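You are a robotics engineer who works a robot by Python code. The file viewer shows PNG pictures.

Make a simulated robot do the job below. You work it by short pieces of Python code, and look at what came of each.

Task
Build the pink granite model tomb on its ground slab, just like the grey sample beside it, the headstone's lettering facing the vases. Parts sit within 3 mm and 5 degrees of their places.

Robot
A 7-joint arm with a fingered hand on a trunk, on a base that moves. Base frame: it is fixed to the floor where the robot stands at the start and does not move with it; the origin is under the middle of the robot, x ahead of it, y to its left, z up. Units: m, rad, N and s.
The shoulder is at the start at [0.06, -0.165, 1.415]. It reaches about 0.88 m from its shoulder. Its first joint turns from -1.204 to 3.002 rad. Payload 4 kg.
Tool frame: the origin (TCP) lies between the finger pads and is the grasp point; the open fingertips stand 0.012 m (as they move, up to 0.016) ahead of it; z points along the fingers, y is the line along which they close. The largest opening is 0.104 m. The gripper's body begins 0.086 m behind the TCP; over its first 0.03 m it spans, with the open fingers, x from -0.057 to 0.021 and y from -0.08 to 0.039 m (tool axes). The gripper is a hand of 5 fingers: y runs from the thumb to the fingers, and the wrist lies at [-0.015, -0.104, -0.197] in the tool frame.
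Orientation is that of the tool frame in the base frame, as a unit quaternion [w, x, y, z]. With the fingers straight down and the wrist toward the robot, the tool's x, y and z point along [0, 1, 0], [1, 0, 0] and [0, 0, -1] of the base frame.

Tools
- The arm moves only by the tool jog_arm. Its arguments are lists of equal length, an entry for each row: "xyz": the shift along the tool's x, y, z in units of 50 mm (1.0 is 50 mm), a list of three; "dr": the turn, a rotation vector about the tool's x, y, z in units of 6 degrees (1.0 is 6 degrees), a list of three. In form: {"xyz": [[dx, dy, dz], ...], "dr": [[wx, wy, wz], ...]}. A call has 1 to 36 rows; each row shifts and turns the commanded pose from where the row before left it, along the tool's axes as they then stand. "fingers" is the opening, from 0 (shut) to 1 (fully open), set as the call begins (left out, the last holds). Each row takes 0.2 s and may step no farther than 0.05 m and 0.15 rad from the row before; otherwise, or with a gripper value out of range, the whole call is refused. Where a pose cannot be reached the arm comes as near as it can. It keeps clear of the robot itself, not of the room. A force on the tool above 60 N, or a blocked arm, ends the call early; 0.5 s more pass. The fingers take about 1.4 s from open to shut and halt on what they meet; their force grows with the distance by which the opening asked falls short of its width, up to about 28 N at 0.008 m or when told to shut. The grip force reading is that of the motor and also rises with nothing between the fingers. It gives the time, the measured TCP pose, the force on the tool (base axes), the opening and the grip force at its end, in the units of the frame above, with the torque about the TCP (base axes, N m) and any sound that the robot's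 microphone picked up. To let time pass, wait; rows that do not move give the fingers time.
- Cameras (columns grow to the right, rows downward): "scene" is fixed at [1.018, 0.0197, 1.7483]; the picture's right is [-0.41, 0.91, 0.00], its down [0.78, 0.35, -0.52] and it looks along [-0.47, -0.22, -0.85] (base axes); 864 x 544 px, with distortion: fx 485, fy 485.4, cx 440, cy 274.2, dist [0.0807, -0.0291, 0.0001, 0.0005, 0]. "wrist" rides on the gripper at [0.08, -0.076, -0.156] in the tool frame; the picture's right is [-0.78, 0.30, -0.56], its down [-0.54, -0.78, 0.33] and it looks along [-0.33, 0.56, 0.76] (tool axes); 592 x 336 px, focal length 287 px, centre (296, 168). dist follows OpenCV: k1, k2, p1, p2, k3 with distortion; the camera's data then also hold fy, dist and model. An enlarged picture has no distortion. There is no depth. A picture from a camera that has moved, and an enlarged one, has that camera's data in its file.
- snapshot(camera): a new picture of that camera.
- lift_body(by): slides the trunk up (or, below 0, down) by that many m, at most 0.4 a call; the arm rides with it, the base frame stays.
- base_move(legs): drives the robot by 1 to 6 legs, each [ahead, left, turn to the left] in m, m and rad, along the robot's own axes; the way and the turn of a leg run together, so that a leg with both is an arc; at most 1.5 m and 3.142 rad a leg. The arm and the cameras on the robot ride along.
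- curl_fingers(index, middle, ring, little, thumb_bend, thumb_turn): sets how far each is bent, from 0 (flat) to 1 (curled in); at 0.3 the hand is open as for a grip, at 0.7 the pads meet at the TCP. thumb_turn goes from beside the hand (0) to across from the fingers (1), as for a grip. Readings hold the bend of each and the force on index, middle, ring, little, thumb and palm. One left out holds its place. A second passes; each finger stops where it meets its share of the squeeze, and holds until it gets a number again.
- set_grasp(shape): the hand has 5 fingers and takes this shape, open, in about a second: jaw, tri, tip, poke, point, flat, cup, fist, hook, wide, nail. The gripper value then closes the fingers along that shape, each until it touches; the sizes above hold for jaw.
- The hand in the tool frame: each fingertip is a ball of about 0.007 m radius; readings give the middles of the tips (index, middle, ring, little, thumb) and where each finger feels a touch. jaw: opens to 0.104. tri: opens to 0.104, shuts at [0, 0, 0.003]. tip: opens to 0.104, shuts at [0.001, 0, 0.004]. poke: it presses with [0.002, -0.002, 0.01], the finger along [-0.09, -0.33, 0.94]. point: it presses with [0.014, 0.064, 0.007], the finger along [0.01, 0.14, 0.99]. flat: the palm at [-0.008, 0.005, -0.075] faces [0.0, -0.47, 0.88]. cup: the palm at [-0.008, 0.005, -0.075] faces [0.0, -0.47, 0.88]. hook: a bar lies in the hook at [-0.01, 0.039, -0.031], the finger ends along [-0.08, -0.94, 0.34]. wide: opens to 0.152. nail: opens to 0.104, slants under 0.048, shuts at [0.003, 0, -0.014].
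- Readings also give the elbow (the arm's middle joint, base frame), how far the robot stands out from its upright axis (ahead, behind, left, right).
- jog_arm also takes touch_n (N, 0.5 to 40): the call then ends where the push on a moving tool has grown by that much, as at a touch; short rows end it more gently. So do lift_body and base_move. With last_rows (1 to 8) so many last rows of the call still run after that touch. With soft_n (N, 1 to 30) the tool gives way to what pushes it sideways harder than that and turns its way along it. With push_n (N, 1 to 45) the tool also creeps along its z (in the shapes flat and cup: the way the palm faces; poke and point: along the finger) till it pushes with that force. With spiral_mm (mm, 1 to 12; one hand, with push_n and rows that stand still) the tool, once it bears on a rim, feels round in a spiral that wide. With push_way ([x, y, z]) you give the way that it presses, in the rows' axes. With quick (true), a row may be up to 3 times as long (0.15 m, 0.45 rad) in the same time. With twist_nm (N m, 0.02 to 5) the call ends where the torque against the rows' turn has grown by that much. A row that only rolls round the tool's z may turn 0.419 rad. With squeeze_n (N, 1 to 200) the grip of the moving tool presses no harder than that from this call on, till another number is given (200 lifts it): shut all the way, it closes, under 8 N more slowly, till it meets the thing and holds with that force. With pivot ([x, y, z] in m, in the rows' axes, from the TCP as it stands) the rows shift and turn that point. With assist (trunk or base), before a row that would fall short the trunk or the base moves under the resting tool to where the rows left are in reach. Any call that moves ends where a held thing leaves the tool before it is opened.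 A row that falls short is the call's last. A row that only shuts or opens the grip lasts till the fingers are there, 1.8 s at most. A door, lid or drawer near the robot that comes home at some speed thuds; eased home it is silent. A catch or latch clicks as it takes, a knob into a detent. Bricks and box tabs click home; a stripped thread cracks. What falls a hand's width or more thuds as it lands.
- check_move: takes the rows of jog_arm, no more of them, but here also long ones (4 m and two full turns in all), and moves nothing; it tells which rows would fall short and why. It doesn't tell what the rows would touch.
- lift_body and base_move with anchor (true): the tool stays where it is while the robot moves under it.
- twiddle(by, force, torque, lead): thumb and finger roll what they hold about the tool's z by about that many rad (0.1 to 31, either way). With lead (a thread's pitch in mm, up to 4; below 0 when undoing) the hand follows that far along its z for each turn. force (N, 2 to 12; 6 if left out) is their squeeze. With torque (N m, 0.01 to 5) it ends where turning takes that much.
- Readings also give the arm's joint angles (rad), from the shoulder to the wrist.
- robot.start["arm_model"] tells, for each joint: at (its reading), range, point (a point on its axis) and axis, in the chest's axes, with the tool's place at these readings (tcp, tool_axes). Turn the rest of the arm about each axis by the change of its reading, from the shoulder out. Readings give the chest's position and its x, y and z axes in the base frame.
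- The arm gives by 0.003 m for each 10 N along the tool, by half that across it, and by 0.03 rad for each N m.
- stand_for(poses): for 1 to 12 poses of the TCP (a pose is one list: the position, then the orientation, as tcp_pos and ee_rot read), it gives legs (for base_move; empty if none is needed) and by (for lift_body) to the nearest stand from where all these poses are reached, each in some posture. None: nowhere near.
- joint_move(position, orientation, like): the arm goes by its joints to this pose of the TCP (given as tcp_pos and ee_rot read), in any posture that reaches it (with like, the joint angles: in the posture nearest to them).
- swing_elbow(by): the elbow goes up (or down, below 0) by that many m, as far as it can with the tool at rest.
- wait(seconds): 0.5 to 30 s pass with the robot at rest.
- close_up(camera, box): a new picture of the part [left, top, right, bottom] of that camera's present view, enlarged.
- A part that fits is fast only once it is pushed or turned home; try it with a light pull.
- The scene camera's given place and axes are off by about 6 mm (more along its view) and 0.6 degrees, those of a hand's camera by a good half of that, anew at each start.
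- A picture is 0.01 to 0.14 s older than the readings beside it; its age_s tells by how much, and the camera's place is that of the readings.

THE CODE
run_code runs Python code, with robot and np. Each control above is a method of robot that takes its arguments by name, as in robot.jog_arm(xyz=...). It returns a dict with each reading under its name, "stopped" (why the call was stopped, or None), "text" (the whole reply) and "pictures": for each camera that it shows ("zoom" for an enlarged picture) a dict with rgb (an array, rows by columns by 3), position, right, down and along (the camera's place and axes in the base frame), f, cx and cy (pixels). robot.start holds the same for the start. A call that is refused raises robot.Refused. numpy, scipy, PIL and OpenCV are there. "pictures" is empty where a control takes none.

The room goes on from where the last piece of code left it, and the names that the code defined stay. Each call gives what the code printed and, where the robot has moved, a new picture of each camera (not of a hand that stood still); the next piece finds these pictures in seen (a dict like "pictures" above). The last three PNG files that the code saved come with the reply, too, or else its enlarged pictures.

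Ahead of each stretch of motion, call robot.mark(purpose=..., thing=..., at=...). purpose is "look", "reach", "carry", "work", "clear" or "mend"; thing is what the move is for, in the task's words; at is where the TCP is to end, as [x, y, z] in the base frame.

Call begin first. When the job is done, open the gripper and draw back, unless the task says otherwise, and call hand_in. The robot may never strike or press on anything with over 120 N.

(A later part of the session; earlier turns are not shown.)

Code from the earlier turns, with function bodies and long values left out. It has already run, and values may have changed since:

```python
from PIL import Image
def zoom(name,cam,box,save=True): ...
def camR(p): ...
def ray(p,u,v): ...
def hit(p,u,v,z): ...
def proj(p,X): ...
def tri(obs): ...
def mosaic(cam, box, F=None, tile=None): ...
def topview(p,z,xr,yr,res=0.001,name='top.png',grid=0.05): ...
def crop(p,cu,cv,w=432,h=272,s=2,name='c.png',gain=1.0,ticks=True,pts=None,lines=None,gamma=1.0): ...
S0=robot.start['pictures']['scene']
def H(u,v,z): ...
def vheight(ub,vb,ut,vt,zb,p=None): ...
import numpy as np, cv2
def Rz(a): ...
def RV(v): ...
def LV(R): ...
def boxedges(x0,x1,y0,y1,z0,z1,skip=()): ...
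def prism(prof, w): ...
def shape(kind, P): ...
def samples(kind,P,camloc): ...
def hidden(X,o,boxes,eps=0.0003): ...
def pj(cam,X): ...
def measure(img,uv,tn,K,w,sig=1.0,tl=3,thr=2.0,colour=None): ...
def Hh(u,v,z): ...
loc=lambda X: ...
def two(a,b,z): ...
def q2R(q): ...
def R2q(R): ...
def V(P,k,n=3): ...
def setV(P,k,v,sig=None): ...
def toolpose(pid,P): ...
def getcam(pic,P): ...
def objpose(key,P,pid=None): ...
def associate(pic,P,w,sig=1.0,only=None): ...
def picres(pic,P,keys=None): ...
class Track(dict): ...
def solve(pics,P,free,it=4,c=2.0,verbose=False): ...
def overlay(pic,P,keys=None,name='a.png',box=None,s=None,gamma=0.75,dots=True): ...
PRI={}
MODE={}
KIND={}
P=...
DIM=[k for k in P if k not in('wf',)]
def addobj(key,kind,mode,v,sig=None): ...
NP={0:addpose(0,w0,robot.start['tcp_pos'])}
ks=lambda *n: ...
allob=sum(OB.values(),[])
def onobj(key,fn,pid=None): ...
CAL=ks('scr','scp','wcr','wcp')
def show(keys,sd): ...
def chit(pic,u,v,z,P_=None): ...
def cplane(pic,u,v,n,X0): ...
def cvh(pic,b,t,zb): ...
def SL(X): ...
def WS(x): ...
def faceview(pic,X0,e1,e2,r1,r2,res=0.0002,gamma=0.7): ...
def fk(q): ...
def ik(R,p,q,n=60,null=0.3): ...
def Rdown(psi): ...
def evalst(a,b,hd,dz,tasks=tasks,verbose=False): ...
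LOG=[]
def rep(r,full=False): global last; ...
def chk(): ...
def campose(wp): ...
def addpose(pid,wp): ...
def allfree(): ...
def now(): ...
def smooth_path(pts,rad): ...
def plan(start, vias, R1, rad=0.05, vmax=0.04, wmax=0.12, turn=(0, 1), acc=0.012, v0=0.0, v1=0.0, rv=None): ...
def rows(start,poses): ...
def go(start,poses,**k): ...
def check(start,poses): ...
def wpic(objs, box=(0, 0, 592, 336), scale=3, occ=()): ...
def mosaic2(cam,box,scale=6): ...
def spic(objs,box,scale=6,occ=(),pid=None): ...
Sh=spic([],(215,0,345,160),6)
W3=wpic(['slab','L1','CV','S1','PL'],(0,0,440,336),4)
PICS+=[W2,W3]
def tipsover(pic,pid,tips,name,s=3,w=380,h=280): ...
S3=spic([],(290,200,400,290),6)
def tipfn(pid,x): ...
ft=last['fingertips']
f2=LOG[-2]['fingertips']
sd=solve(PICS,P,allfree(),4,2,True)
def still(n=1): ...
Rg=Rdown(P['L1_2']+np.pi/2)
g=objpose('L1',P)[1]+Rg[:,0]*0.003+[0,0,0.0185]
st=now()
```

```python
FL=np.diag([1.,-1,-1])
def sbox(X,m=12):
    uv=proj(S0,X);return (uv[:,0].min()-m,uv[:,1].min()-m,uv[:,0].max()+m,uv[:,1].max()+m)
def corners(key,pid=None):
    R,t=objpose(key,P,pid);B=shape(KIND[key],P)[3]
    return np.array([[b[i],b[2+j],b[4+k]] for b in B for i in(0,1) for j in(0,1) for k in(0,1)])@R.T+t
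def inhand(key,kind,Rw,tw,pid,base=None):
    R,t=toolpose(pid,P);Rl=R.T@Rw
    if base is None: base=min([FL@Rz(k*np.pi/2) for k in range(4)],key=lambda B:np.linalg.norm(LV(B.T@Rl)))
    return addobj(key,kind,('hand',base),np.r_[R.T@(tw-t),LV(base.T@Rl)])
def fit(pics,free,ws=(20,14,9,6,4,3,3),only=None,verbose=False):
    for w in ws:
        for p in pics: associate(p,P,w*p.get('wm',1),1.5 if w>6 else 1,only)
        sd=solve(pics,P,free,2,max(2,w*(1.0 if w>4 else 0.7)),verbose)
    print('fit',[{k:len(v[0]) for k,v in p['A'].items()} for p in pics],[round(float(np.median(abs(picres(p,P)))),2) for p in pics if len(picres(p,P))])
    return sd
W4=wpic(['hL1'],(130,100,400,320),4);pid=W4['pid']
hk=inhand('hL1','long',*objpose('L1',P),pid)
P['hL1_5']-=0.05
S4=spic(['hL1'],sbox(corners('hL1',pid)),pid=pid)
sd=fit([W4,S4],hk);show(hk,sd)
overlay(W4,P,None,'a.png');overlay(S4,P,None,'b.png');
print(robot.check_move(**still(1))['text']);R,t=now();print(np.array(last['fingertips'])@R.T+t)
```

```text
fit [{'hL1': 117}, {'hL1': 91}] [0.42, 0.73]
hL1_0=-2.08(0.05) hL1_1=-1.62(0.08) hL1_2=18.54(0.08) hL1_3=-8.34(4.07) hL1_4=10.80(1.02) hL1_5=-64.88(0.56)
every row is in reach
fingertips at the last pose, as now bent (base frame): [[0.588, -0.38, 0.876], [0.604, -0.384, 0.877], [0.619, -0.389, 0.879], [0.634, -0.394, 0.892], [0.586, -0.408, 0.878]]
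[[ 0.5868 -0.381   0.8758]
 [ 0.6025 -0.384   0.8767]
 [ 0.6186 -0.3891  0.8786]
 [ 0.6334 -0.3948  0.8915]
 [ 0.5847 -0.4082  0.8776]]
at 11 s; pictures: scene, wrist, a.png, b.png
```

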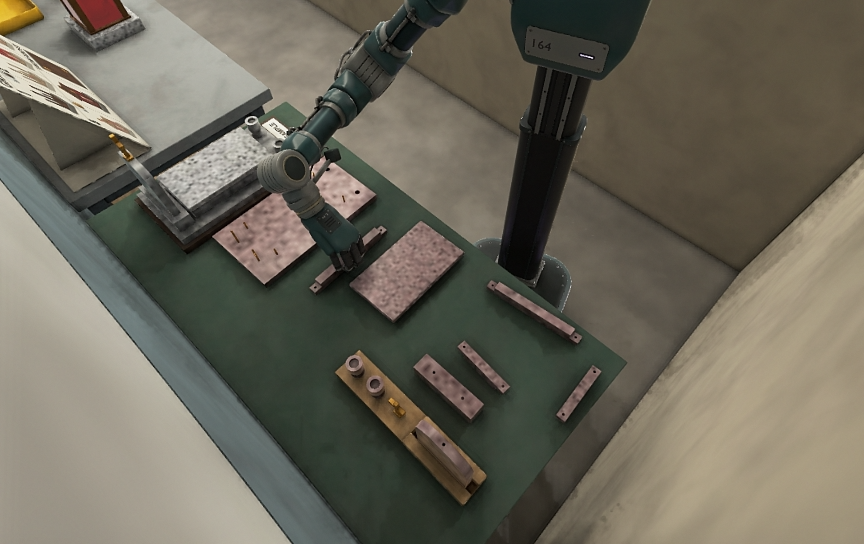

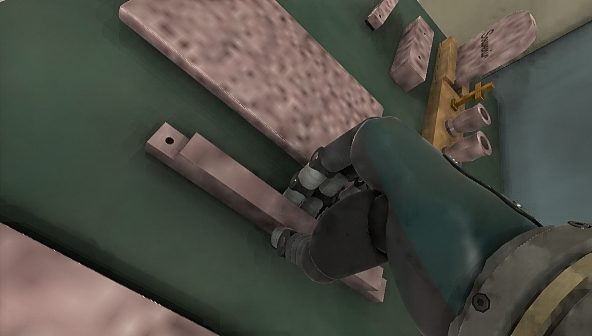

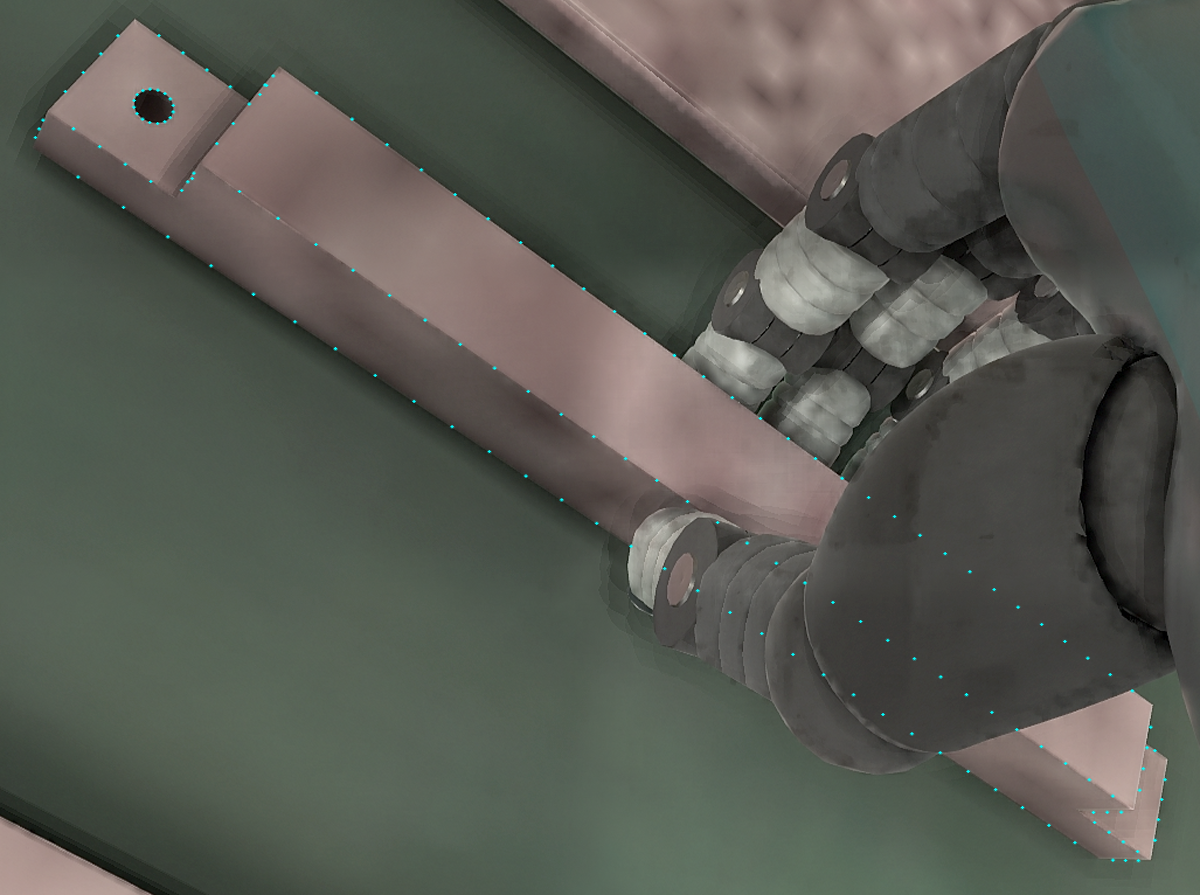

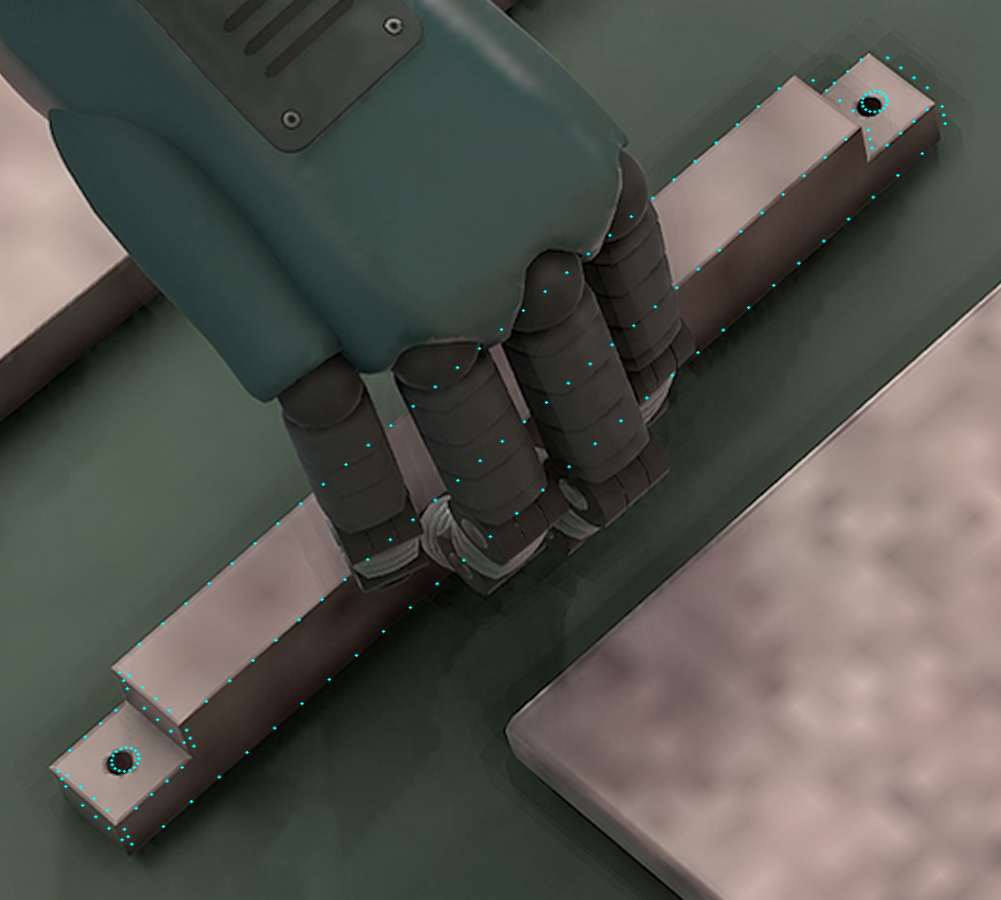

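```python
def loosen(pid,sp=0.001,sr=0.002):
    for i in range(3): PRI['np%s_%d'%(pid,i)]=(0,sp);PRI['nr%s_%d'%(pid,i)]=(0,sr)
W4b=mosaic2('wrist',(0,0,440,336),4);W4b.update(cam='wrist',pid=pid,objs=['hL1','slab','CV','S1','PL'])
loosen(pid)
sd=fit([W4b,S4],hk+NP[pid],(8,6,4,3,3));show(hk+NP[pid],sd)
R,t=objpose('hL1',P,pid);print(t,LV(R@Rz(-np.arctan2(R[1,0],R[0,0]))))
overlay(W4b,P,None,'a.png');overlay(S4,P,None,'b.png');
```

```text
fit [{'hL1': 117, 'slab': 10, 'CV': 72, 'S1': 89, 'PL': 162}, {'hL1': 110}] [0.33, 0.43]
hL1_0=-2.05(0.05) hL1_1=-1.24(0.09) hL1_2=19.27(0.13) hL1_3=-11.86(3.98) hL1_4=8.44(1.05) hL1_5=-65.17(0.56) nr4_0=0.15(0.71) nr4_1=-0.81(0.83) nr4_2=0.41(0.29) np4_0=1.09(0.10) np4_1=-1.05(0.07) np4_2=0.50(0.17)
[ 0.5917 -0.3971  0.8609] [-0.0092  0.0079  0.    ]
at 11 s; pictures: a.png, b.png
```

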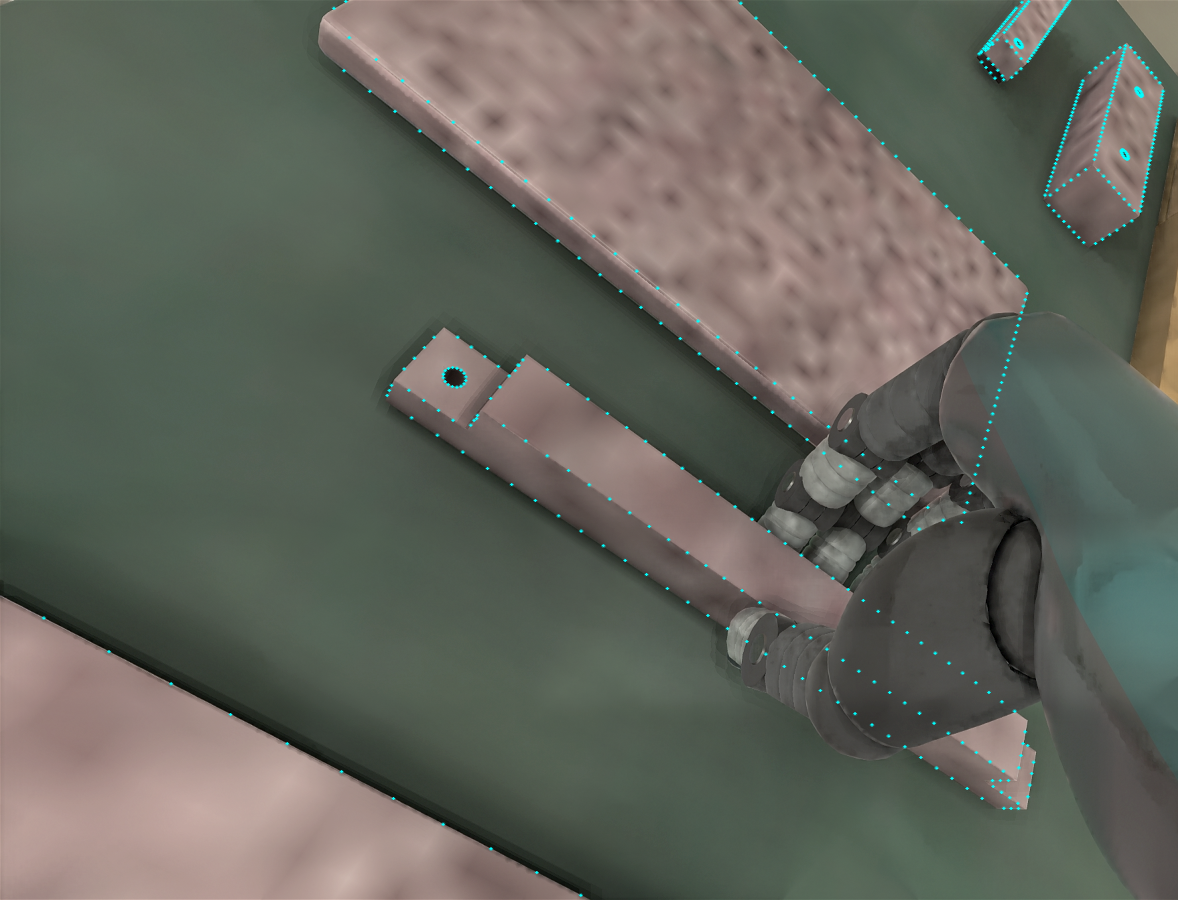

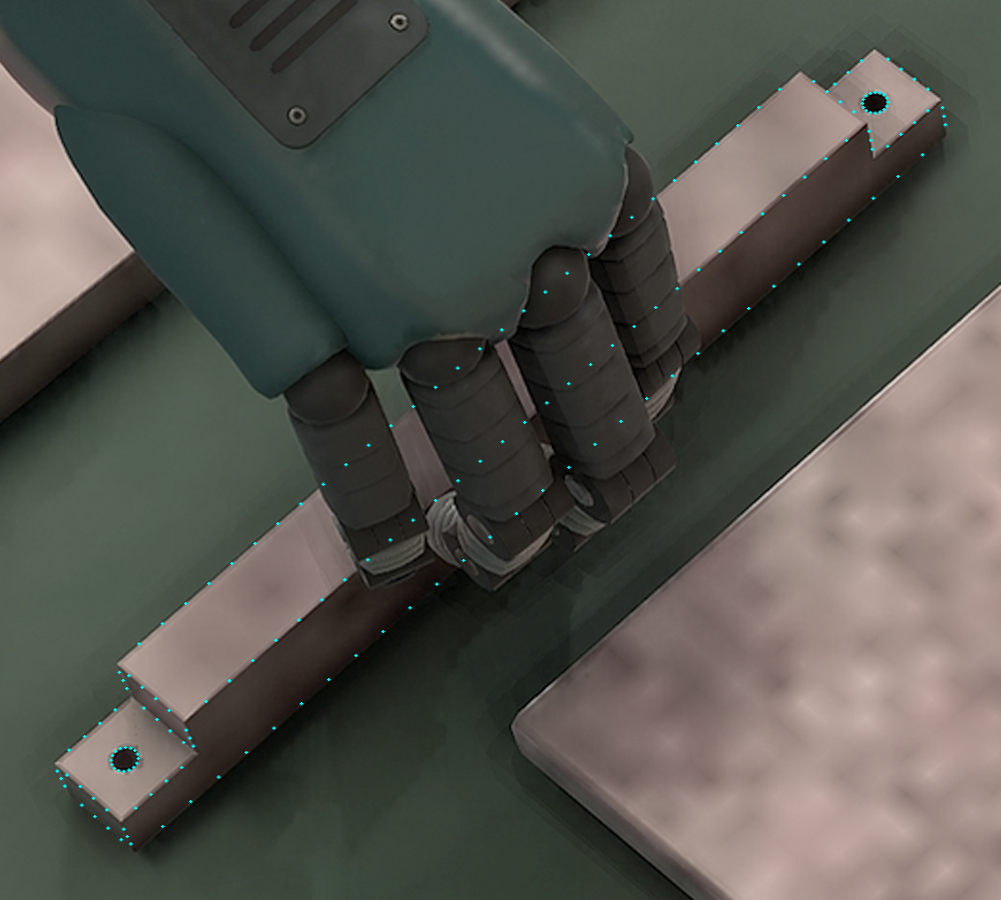

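```python
def toolfor(key,Rw,tw):
    v=V(P,key+'_',6);Rl=MODE[key][1]@RV(v[3:]);R=Rw@Rl.T;return R,tw-R@v[:3]
def goal(key,x,y,h,yaw):
    # tool pose that puts the held part's underside h above the slab's top at x,y of the slab
    return toolfor(key,Rz(P['slab_2']+yaw),WS([x,y,P['sH']+h]))
def truepose(pid): return toolpose(pid,P)
def rel(key,pid):
    R,t=objpose(key,P,pid);Rs=objpose('slab',P)[0];Rl=Rs.T@R;yaw=np.arctan2(Rl[1,0],Rl[0,0]);tl=LV(Rz(-yaw)@Rl)
    print(' part on slab mm',((SL(t)-[0,0,P['sH']])*1000).round(2),'yaw %.2f roll %.2f pitch %.2f deg'%tuple(np.degrees([yaw,tl[0],tl[1]])))
    d={'long':'dL','short':'dS','plinth':'dP','head':'dP'}.get(KIND[key])
    if d: print('  holes',[((SL(t+R[:,0]*s*P[d])-[0,0,P['sH']])*1000).round(2) for s in(1,-1)])
rel('hL1',pid)
st=truepose(pid);P['hL1_3']=0;P['hL1_4']=0.004
Rt,pt=goal('hL1',0,-P['dS'],0.030,np.pi)
up=st[1]+[0,0,0.068];ps=plan(st,[up,np.r_[pt[:2],up[2]],pt],Rt,rad=0.035,vmax=0.035,acc=0.009,turn=(0.15,0.85));check(st,ps)
robot.mark(purpose='carry',thing='first long kerb',at=goal('hL1',0,-P['dS'],0,np.pi)[1].tolist())
r=go(st,ps);print(r['mean force'] if 'mean force' in r else '',r['touch'])
```

```text
part on slab mm [ -1.65 169.24 -15.67] yaw 0.75 roll -0.64 pitch 0.27 deg
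  holes [array([ 94.45, 170.49, -16.12]), array([-97.76, 167.98, -15.21])]
33 rows: would fall short: row 22, 23, 24, 25, 26, 27, 28, 29, 30 (row 22: joint 7 at its end (1 is at the shoulder); short by 0.003 m and 0.052 rad; another posture of the arm reaches the last pose; with assist the robot looks for a place from which the rows are in reach)
fingertips at the last pose, as now bent (base frame): [[0.529, -0.621, 0.922], [0.513, -0.617, 0.923], [0.498, -0.613, 0.925], [0.483, -0.607, 0.938], [0.531, -0.594, 0.924]]
t 15.6 stop None tcp [0.556, -0.5105, 0.9486] [-0.001, 0.819, -0.574, 0.0] F [0.2, 0.1, -2.6] T [-0.02, 0.01, -0.01] w 0.0125 g 15.3 ff [7.7, 3.6, 1.9, 0.1, 13.1, 0.1]
 rows 33 off mm [29.66 98.38 23.06] mrad [  -3.5   -2.5 -974.4] SL [0.     0.0506 0.088 ] q [1.337, 1.127, -1.819, 1.595, 1.541, -1.752, -2.997] trunk [-0.83, 0.08]
 [[0.0061, 0.0081, 0.0046], [-0.011, 0.0068, 0.0037], [-0.0272, 0.0058, -0.0001], None, [0.0001, -0.0098, 0.003]]
at 16 s; pictures: scene, wrist
```

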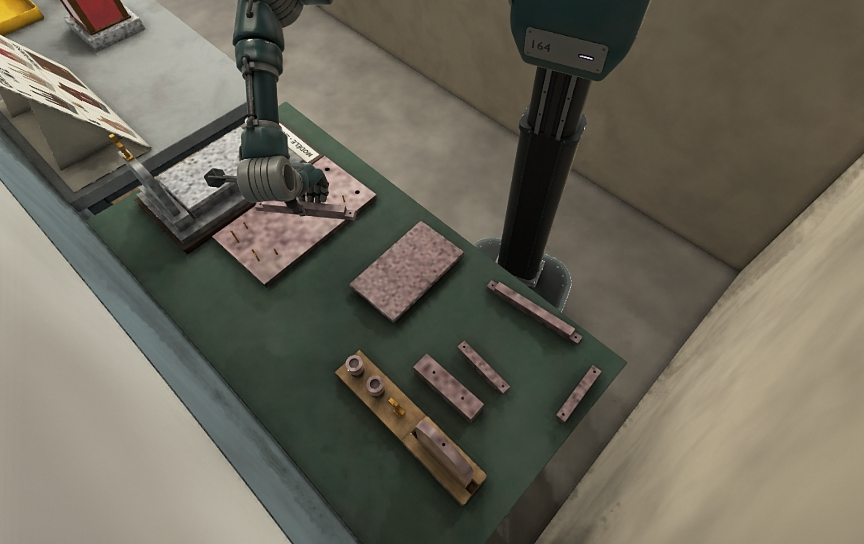

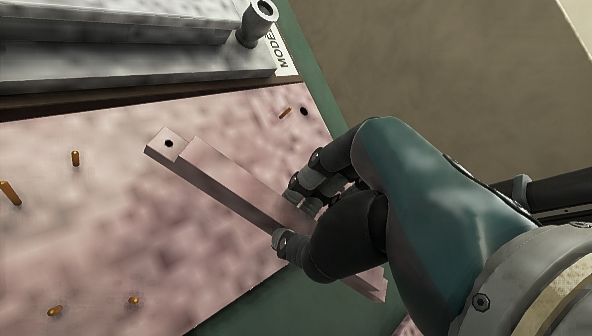

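```python
def go(start,poses,maxturn=1.9,**k):
    tot=np.linalg.norm(LV(poses[-1][0]@start[0].T));assert tot<maxturn,('turn',tot)
    rw=rows(start,poses);c=robot.check_move(**rw)
    assert c['text'].startswith('every row is in reach'),c['text']
    r=rep(robot.jog_arm(**rw,**k));R,p=now()
    print(' rows',len(poses),'off mm',((p-poses[-1][1])*1000).round(2),'mrad',(LV(R@poses[-1][0].T)*1000).round(1),'SL',SL(p).round(4),'q',r['joint angles'],'trunk',r['trunk travel left (down, up)'])
    return r
def goal(key,x,y,h,yaw,Rnear):
    c=[toolfor(key,Rz(P['slab_2']+yaw+k),WS([x,y,P['sH']+h])) for k in(0,np.pi)]
    return min(c,key=lambda a:np.linalg.norm(LV(a[0]@Rnear.T)))
chk()
W5=wpic(['hL1b','slab'],(0,60,400,336),4);p5=W5['pid'];loosen(p5)
hk2=addobj('hL1b','long',MODE['hL1'],V(P,'hL1_',6))
S5=spic(['hL1b'],sbox(corners('hL1b',p5)),pid=p5)
sd=fit([W5,S5],hk2+NP[p5],(14,9,6,4,3,3));show(hk2+NP[p5],sd);rel('hL1b',p5)
overlay(W5,P,None,'a.png');overlay(S5,P,None,'b.png');
```

```text
cam in tool [ 0.0802 -0.0762 -0.1567] rot diff [-0.0024  0.0012  0.0007] [ 0.6551 -0.5599  1.1052]
fit [{'hL1b': 117, 'slab': 125}, {'hL1b': 140}] [0.38, 0.53]
hL1b_0=-2.81(0.05) hL1b_1=-1.77(0.09) hL1b_2=20.20(0.16) hL1b_3=-28.62(3.75) hL1b_4=-12.01(1.74) hL1b_5=-63.43(1.00) nr5_0=-2.99(0.77) nr5_1=-0.95(0.56) nr5_2=1.41(0.38) np5_0=-0.69(0.06) np5_1=-1.81(0.08) np5_2=1.23(0.09)
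 part on slab mm [-0.39 51.87 53.34] yaw 124.36 roll -1.58 pitch -0.55 deg
  holes [array([-54.64, 131.2 ,  54.27]), array([ 53.86, -27.47,  52.41])]
at 16 s; pictures: a.png, b.png
```

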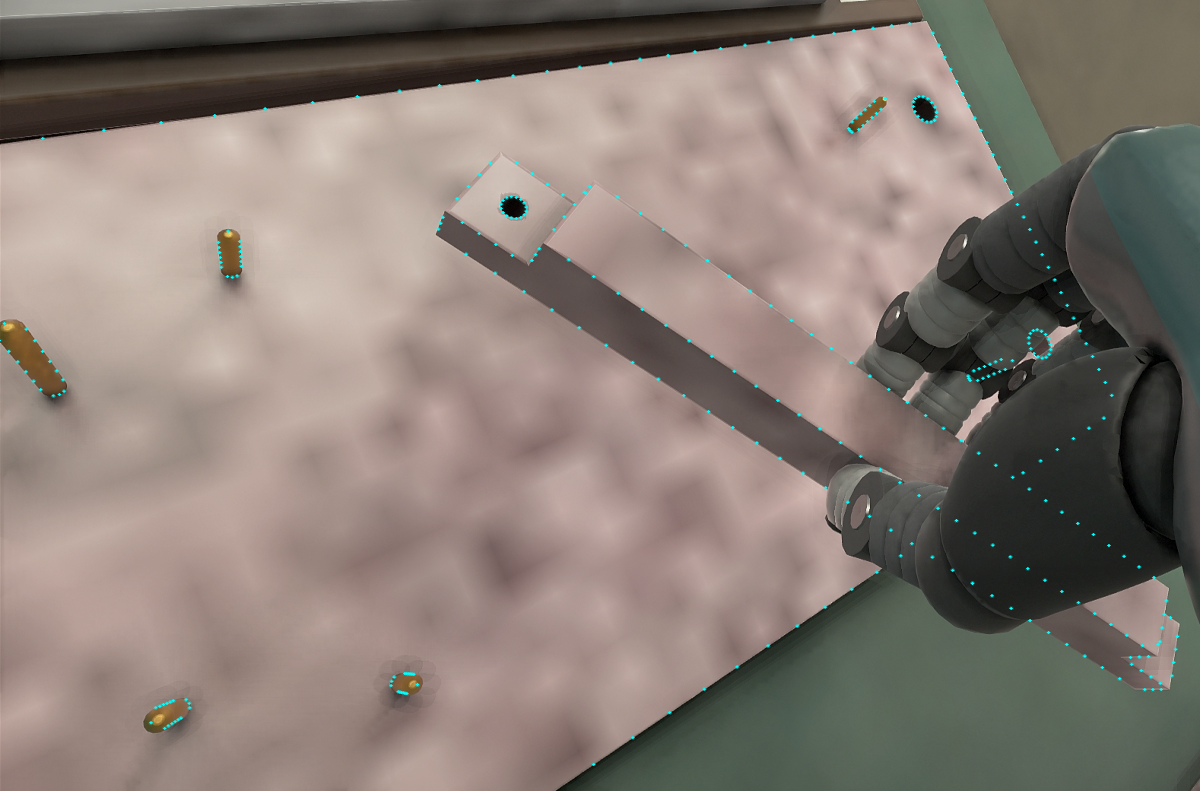

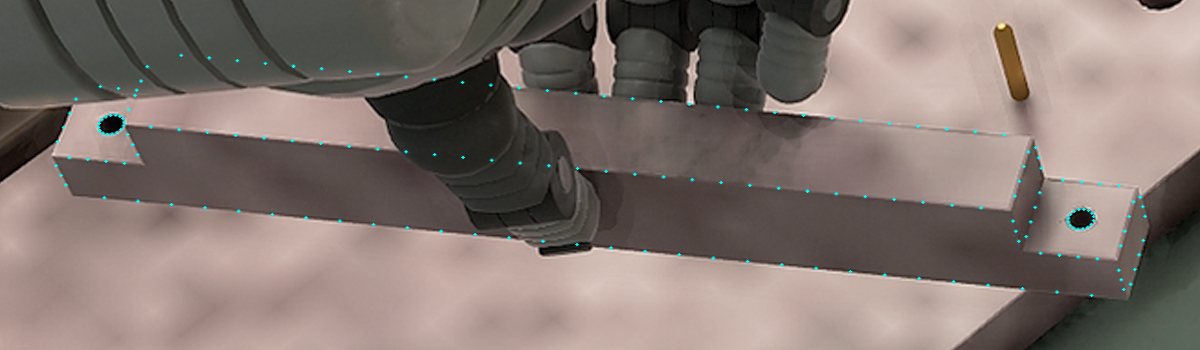

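```python
PICS+=[W4b,S4,W5,S5]
for p in PICS:
    if p['cam']=='wrist': loosen(p['pid'],0.0007,0.0015)
sd=solve(PICS,P,allfree()+hk+hk2,4,2,True)
for p in PICS: associate(p,P,3)
sd=solve(PICS,P,allfree()+hk+hk2,3,2,True)
show(DIM,sd);show(CAL,sd);show(allob+hk+hk2,sd)
for i in range(6): show(NP[i],sd)
zt=P['zt'];th=P['slab_2']
st=truepose(p5);Rt,pt=goal('hL1b',0,-P['dS'],0.029,0,Rdown(th+np.pi/2))
print(np.degrees(LV(Rt@st[0].T)),SL(pt))
ps=plan(st,[np.r_[pt[:2],st[1][2]],pt],Rt,rad=0.02,vmax=0.035,wmax=0.13,acc=0.012,turn=(0,0.75));check(st,ps);
```

```text
res [(1097, 0.22), (559, 0.24), (493, 0.28), (469, 0.28), (524, 0.3), (4, 0.62), (450, 0.26), (110, 0.48), (242, 0.35), (140, 0.41)]
res [(1089, 0.23), (556, 0.23), (494, 0.27), (471, 0.28), (525, 0.3), (4, 0.64), (449, 0.25), (110, 0.44), (246, 0.35), (142, 0.4)]
zt=860.61(0.72) sL=319.99(0.09) sW=179.91(0.07) sH=15.72(0.11) vx=-135.35(0.06) vy=52.10(0.05) vr=5.78(0.03) kx=0.09(0.05) dL=96.12(0.04) dS=51.06(0.03) ph=21.52(0.17) ph2=41.50(0.18) px=131.27(0.08) dP=35.04(0.03) pr=1.85(0.02) lL=210.27(0.10) lL2=173.50(0.10) kw=18.03(0.03) kh=23.62(0.08) km=11.68(0.08) hr=2.45(0.02) shL=120.20(0.19) shL2=83.41(0.70) pL=139.92(0.18) pW=35.90(0.08) pH=29.45(0.09) hr2=2.71(0.05) cL=215.78(0.23) cW=125.96(0.20) cz=9.18(0.24) cH=20.15(0.16)
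scr0=-2.27(0.57) scr1=-16.07(0.59) scr2=-4.47(1.93) scp0=3.37(1.14) scp1=-0.31(1.19) scp2=1.25(0.87) wcr0=3.59(1.24) wcr1=-4.83(0.98) wcr2=-2.89(1.59) wcp0=2.99(0.39) wcp1=-6.96(0.32) wcp2=-9.38(0.66)
slab_0=541.27(0.37) slab_1=-557.58(0.33) slab_2=-310.63(1.93) L1_0=591.78(0.36) L1_1=-395.18(0.37) L1_2=-232.33(1.95) L2_0=551.52(0.98) L2_1=2.89(0.39) L2_2=1348.62(2.07) S1_0=704.72(0.89) S1_1=-43.83(0.54) S1_2=1156.48(2.12) S2_0=679.75(1.21) S2_1=130.59(0.53) S2_2=-290.39(2.11) PL_0=766.13(0.81) PL_1=-88.36(0.63) PL_2=1248.45(2.09) CV_0=567.10(0.52) CV_1=-267.79(0.37) CV_2=-304.04(2.25) hL1_0=-1.77(0.29) hL1_1=-0.71(0.31) hL1_2=19.29(0.67) hL1_3=-10.35(4.12) hL1_4=8.34(1.22) hL1_5=-61.65(2.06) hL1b_0=-2.50(0.29) hL1b_1=-1.24(0.31) hL1b_2=20.21(0.68) hL1b_3=-26.22(4.06) hL1b_4=-11.11(1.79) hL1b_5=-59.66(2.20)
nr0_0=-0.27(0.85) nr0_1=0.17(0.78) nr0_2=0.18(0.67) np0_0=-0.58(0.35) np0_1=-0.47(0.49) np0_2=-0.39(0.34)
nr1_0=0.21(0.85) nr1_1=0.75(0.86) nr1_2=0.36(0.65) np1_0=-0.09(0.39) np1_1=0.52(0.37) np1_2=-0.44(0.32)
nr2_0=-1.43(0.87) nr2_1=0.09(0.84) nr2_2=-0.29(0.66) np2_0=-0.02(0.38) np2_1=0.23(0.36) np2_2=-0.36(0.32)
nr3_0=0.66(0.82) nr3_1=0.28(0.96) nr3_2=-0.97(0.69) np3_0=-0.04(0.41) np3_1=0.61(0.38) np3_2=0.07(0.33)
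nr4_0=0.33(0.87) nr4_1=-0.63(0.98) nr4_2=0.08(0.69) np4_0=0.95(0.42) np4_1=-0.48(0.38) np4_2=0.21(0.33)
nr5_0=-1.74(0.99) nr5_1=-0.70(0.83) nr5_2=1.12(0.70) np5_0=-0.27(0.56) np5_1=-0.40(0.48) np5_2=0.92(0.31)
[   0.7813    1.7413 -124.3445] [-0.0023 -0.0505  0.065 ]
21 rows: every row is in reach
fingertips at the last pose, as now bent (base frame): [[0.52, -0.592, 0.92], [0.536, -0.597, 0.92], [0.553, -0.601, 0.924], [0.567, -0.608, 0.935], [0.519, -0.621, 0.92]]
at 16 s; pictures: scene, wrist
```

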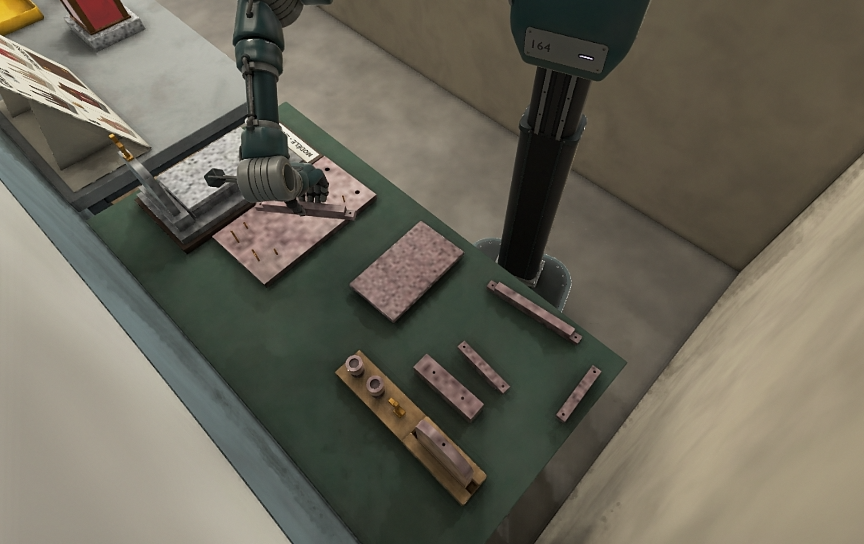

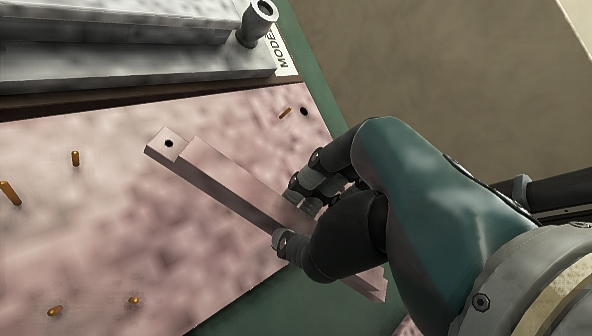

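```python
print(np.array(last['fingertips'])@Rt.T+pt)
robot.mark(purpose='mend',thing='first long kerb, turned back over the right-hand pins',at=pt.tolist())
r=go(st,ps,maxturn=2.3)
NH=[0]
def hover(key,statics,wbox=(0,0,440,336),ws=(14,9,6,4,3,3),pic=True,sm=14):
    # measures the held part and the hand's true pose from both cameras
    global cur,curpid,HW,HS
    NH[0]+=1;k=key.split('#')[0]+'#%d'%NH[0];hk=addobj(k,KIND[key],MODE[key],V(P,key+'_',6),[0.003]*3+[0.05]*3)
    HW=wpic([k]+statics,wbox,4);pid=HW['pid'];loosen(pid,0.0008,0.002)
    HS=spic([k],sbox(corners(k,pid),sm),pid=pid,occ=statics)
    sd=fit([HW,HS],hk+NP[pid],ws);show(hk+NP[pid],sd);rel(k,pid);cur,curpid=k,pid
    if pic: HS['objs']=[k]+statics;overlay(HW,P,None,'a.png');overlay(HS,P,None,'b.png');HS['objs']=[k]
hover('hL1b',['slab'])
```

```text
[[ 0.5211 -0.5908  0.9224]
 [ 0.5371 -0.5957  0.9213]
 [ 0.5541 -0.6002  0.9258]
 [ 0.5673 -0.6075  0.9378]
 [ 0.5199 -0.6194  0.9221]]
t 21.0 stop None tcp [0.5237, -0.6084, 0.9244] [-0.004, 0.123, 0.992, 0.014] F [-0.8, -0.1, -1.1] T [-0.01, 0.04, 0.05] w 0.0129 g 16.4 ff [8.2, 3.8, 2.3, 0.1, 13.9, 0.0]
 rows 21 off mm [ 0.99 -4.17 -3.16] mrad [2.9 2.  3.7] SL [-0.0001 -0.0542  0.0618] q [0.969, 1.478, -1.625, 1.236, 2.512, -1.126, -2.026] trunk [-0.83, 0.08]
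fit [{'hL1b#1': 116, 'slab': 159}, {'hL1b#1': 137}] [0.48, 0.59]
hL1b#1_0=-2.28(0.05) hL1b#1_1=-1.25(0.08) hL1b#1_2=19.86(0.10) hL1b#1_3=-11.40(3.87) hL1b#1_4=5.94(1.08) hL1b#1_5=-43.28(0.60) nr6_0=-0.04(0.86) nr6_1=0.31(0.85) nr6_2=0.44(0.44) np6_0=-1.08(0.08) np6_1=1.18(0.06) np6_2=1.46(0.11)
 part on slab mm [  0.56 -53.92  27.65] yaw 1.20 roll 0.95 pitch 1.16 deg
  holes [array([ 96.64, -51.92,  25.71]), array([-95.52, -55.93,  29.59])]
at 21 s; pictures: scene, wrist, a.png, b.png
```

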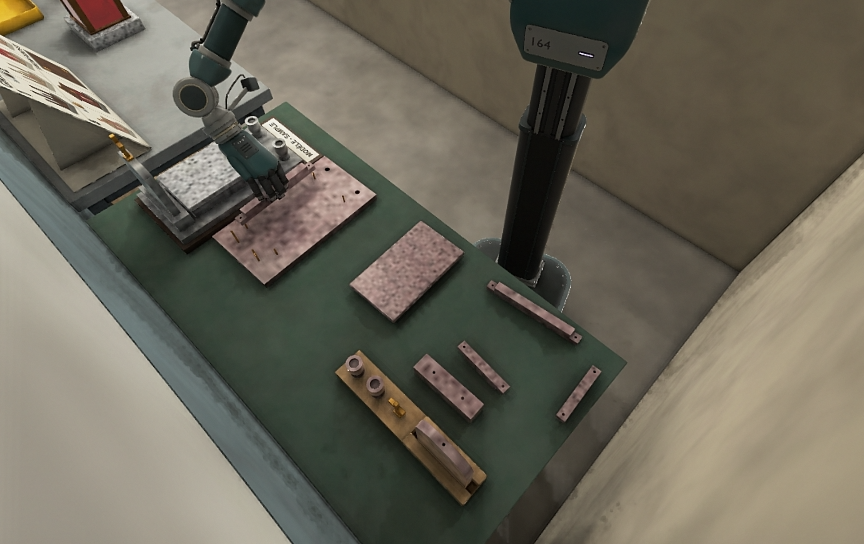

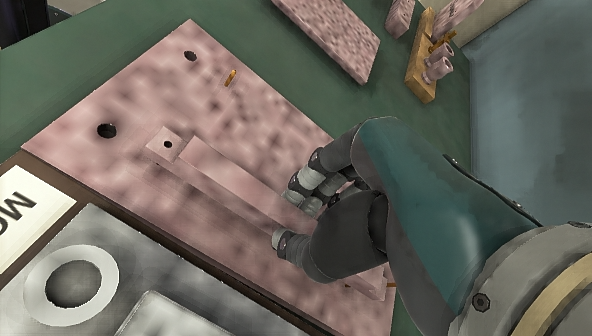

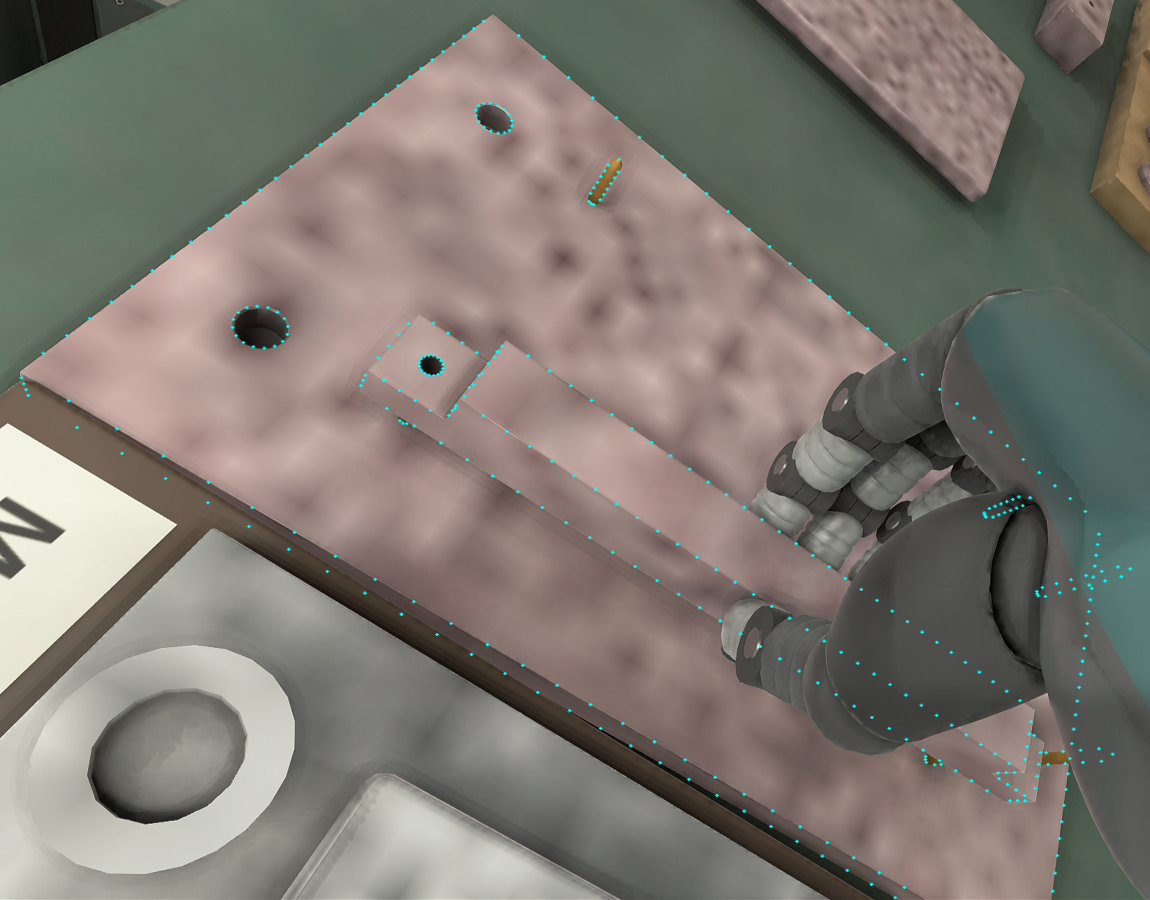

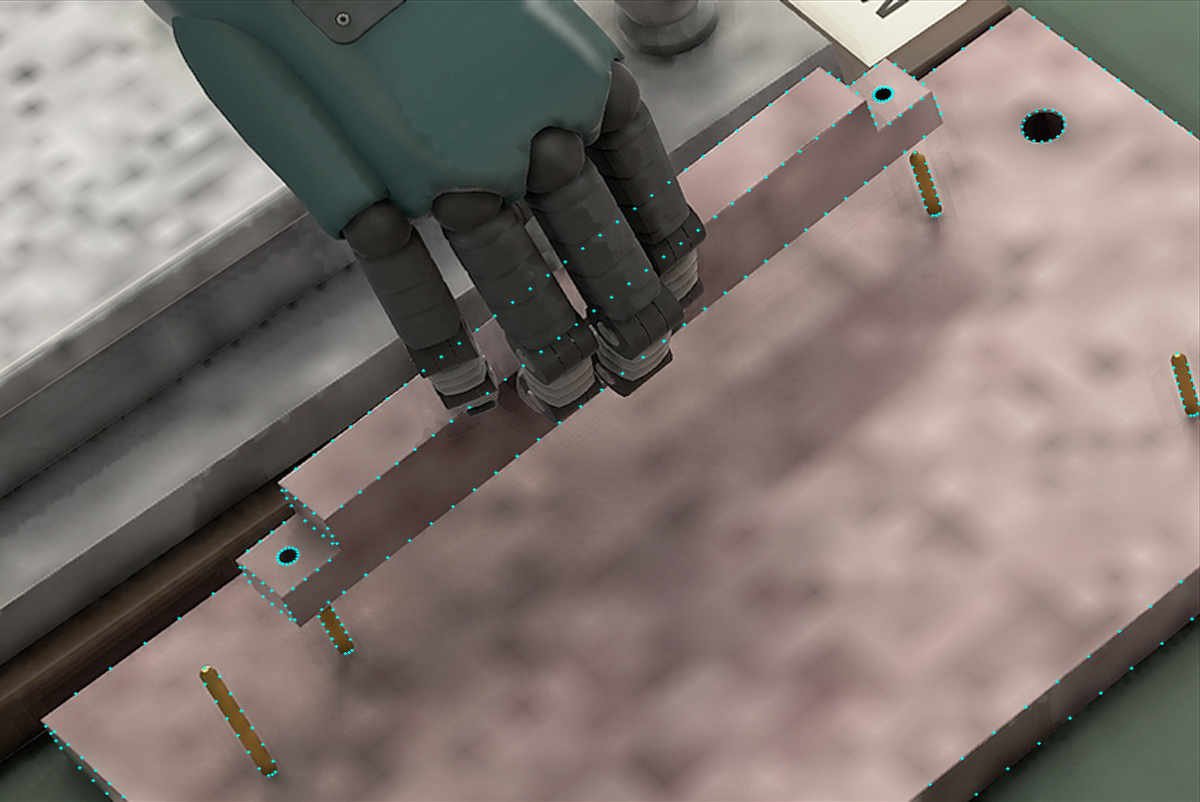

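```python
def align(x,y,h,yaw,n=2):
    st=truepose(curpid);Rt,pt=goal(cur,x,y,h,yaw,st[0]);rv=LV(Rt@st[0].T)
    print(' step mm',((pt-st[1])*1000).round(2),'deg',np.degrees(rv).round(2))
    ps=[(RV(rv*u)@st[0],st[1]+(pt-st[1])*u) for u in np.arange(1,n+1)/n];return go(st,ps,maxturn=0.2)
robot.mark(purpose='carry',thing='first long kerb',at=goal(cur,0,-P['dS'],0,0,truepose(curpid)[0])[1].tolist())
align(0,-P['dS'],0.0245,0)
hover(cur,['slab'],ws=(9,6,4,3,3),pic=False)
```

```text
step mm [ 0.09  3.37 -3.21] deg [-1.25 -0.82 -1.19]
t 21.9 stop None tcp [0.524, -0.6046, 0.9207] [0.005, 0.133, 0.991, 0.004] F [-0.1, 0.3, -2.3] T [-0.03, 0.0, 0.0] w 0.0117 g 12.2 ff [7.2, 3.6, 1.4, 0.1, 12.3, 0.0]
 rows 2 off mm [-0.27 -0.01 -0.65] mrad [-2.3 -1.9  1.5] SL [-0.0027 -0.0502  0.0594] q [0.958, 1.497, -1.627, 1.283, 2.508, -1.065, -2.016] trunk [-0.833, 0.077]
fit [{'hL1b#2': 119, 'slab': 165}, {'hL1b#2': 130}] [0.45, 0.33]
hL1b#2_0=-2.74(0.05) hL1b#2_1=-1.06(0.08) hL1b#2_2=20.28(0.09) hL1b#2_3=2.07(4.00) hL1b#2_4=-13.03(1.01) hL1b#2_5=-60.57(0.59) nr7_0=2.98(0.87) nr7_1=-0.25(0.84) nr7_2=-0.63(0.42) np7_0=-0.20(0.07) np7_1=0.36(0.05) np7_2=0.93(0.10)
 part on slab mm [ -0.07 -50.63  24.38] yaw -0.96 roll 0.89 pitch -1.16 deg
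  holes [array([ 96.02, -52.23,  26.32]), array([-96.16, -49.03,  22.43])]
at 22 s; pictures: scene, wrist, 256_zoom.png, 257_zoom.png, 258_zoom.png
```

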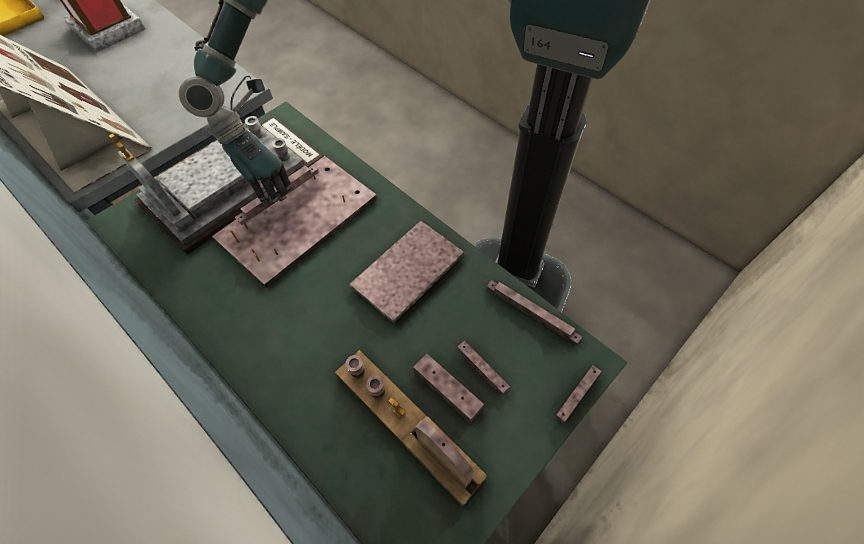

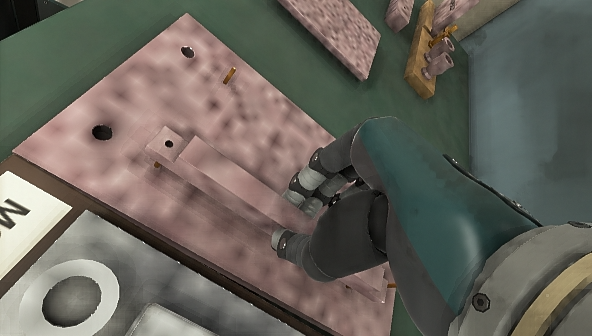

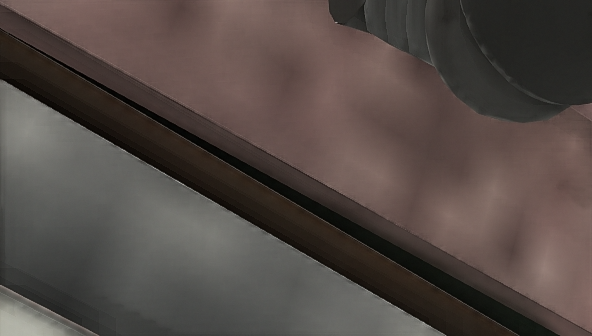

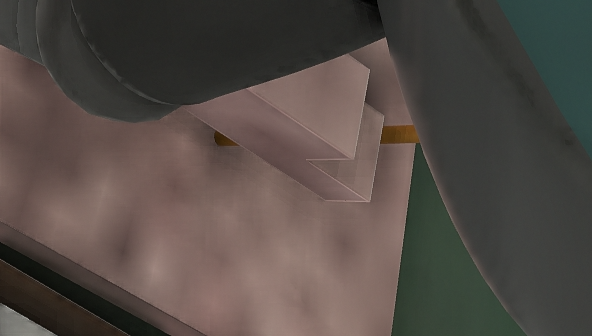

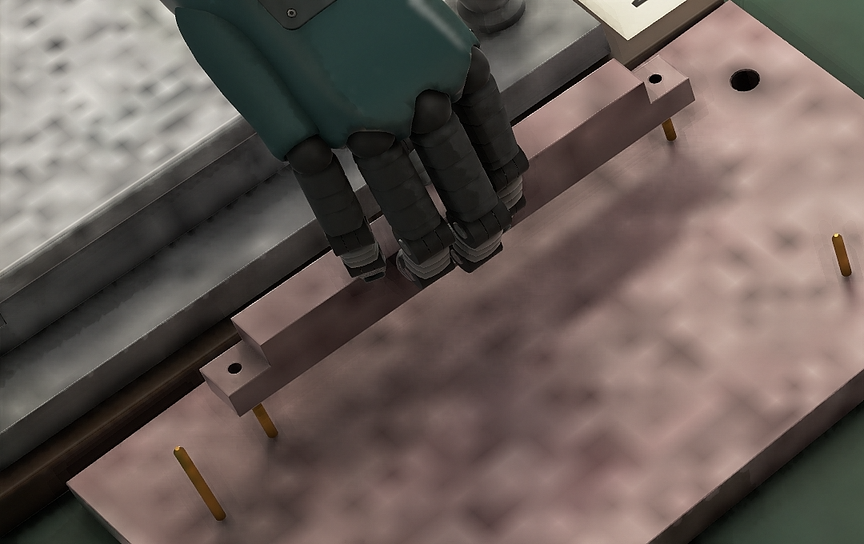

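```python
def align(x,y,h,yaw,n=2,**k):
    st=truepose(curpid);Rt,pt=goal(cur,x,y,h,yaw,st[0]);rv=LV(Rt@st[0].T)
    print(' step mm',((pt-st[1])*1000).round(2),'deg',np.degrees(rv).round(2))
    ps=[(RV(rv*u)@st[0],st[1]+(pt-st[1])*u) for u in np.arange(1,n+1)/n];return go(st,ps,maxturn=0.2,**k)
P[cur+'_5']=-0.052;P[cur+'_4']=-0.003
r=align(0,-P['dS'],0.0245,0,3,fingers=0.0,squeeze_n=20);print(r['fingertips'],r['touch'])
hover(cur,['slab'],ws=(12,9,6,4,3,3),pic=False);Image.fromarray(HS['rgb']).save('a.png')
```

```text
step mm [ 0.21 -0.23  0.14] deg [-0.64  0.83  0.45]
t 22.7 stop None tcp [0.5239, -0.6045, 0.9209] [0.002, 0.133, 0.991, -0.002] F [0.3, 0.7, -2.6] T [0.0, 0.0, 0.0] w 0.0107 g 20.1 ff [10.9, 5.3, 2.0, 0.0, 18.2, 0.0]
 rows 3 off mm [-0.04  0.46  0.96] mrad [-3.5 -3.6 -8.1] SL [-0.0029 -0.0497  0.0615] q [0.963, 1.497, -1.625, 1.293, 2.484, -1.059, -1.991] trunk [-0.833, 0.077]
[[0.0068, 0.0114, 0.0041], [-0.0097, 0.0111, 0.0038], [-0.0268, 0.0125, 0.0001], [-0.0433, 0.0081, -0.0119], [-0.0003, -0.0144, 0.0037]] [[0.0059, 0.0079, 0.0037], [-0.0097, 0.0076, 0.0042], [-0.0265, 0.0075, -0.0007], None, [0.0006, -0.0102, 0.0029]]
fit [{'hL1b#3': 119, 'slab': 165}, {'hL1b#3': 138}] [0.5, 0.29]
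hL1b#3_0=-2.56(0.05) hL1b#3_1=-1.23(0.08) hL1b#3_2=20.41(0.09) hL1b#3_3=-20.47(3.99) hL1b#3_4=-23.19(1.01) hL1b#3_5=-40.24(0.59) nr8_0=2.04(0.88) nr8_1=-0.54(0.86) nr8_2=0.33(0.42) np8_0=-0.02(0.08) np8_1=-0.18(0.05) np8_2=-0.89(0.10)
 part on slab mm [ -0.24 -51.01  24.45] yaw 0.24 roll -1.28 pitch -1.43 deg
  holes [array([ 95.85, -50.6 ,  26.85]), array([-96.33, -51.42,  22.05])]
at 23 s; pictures: scene, wrist, a.png
```

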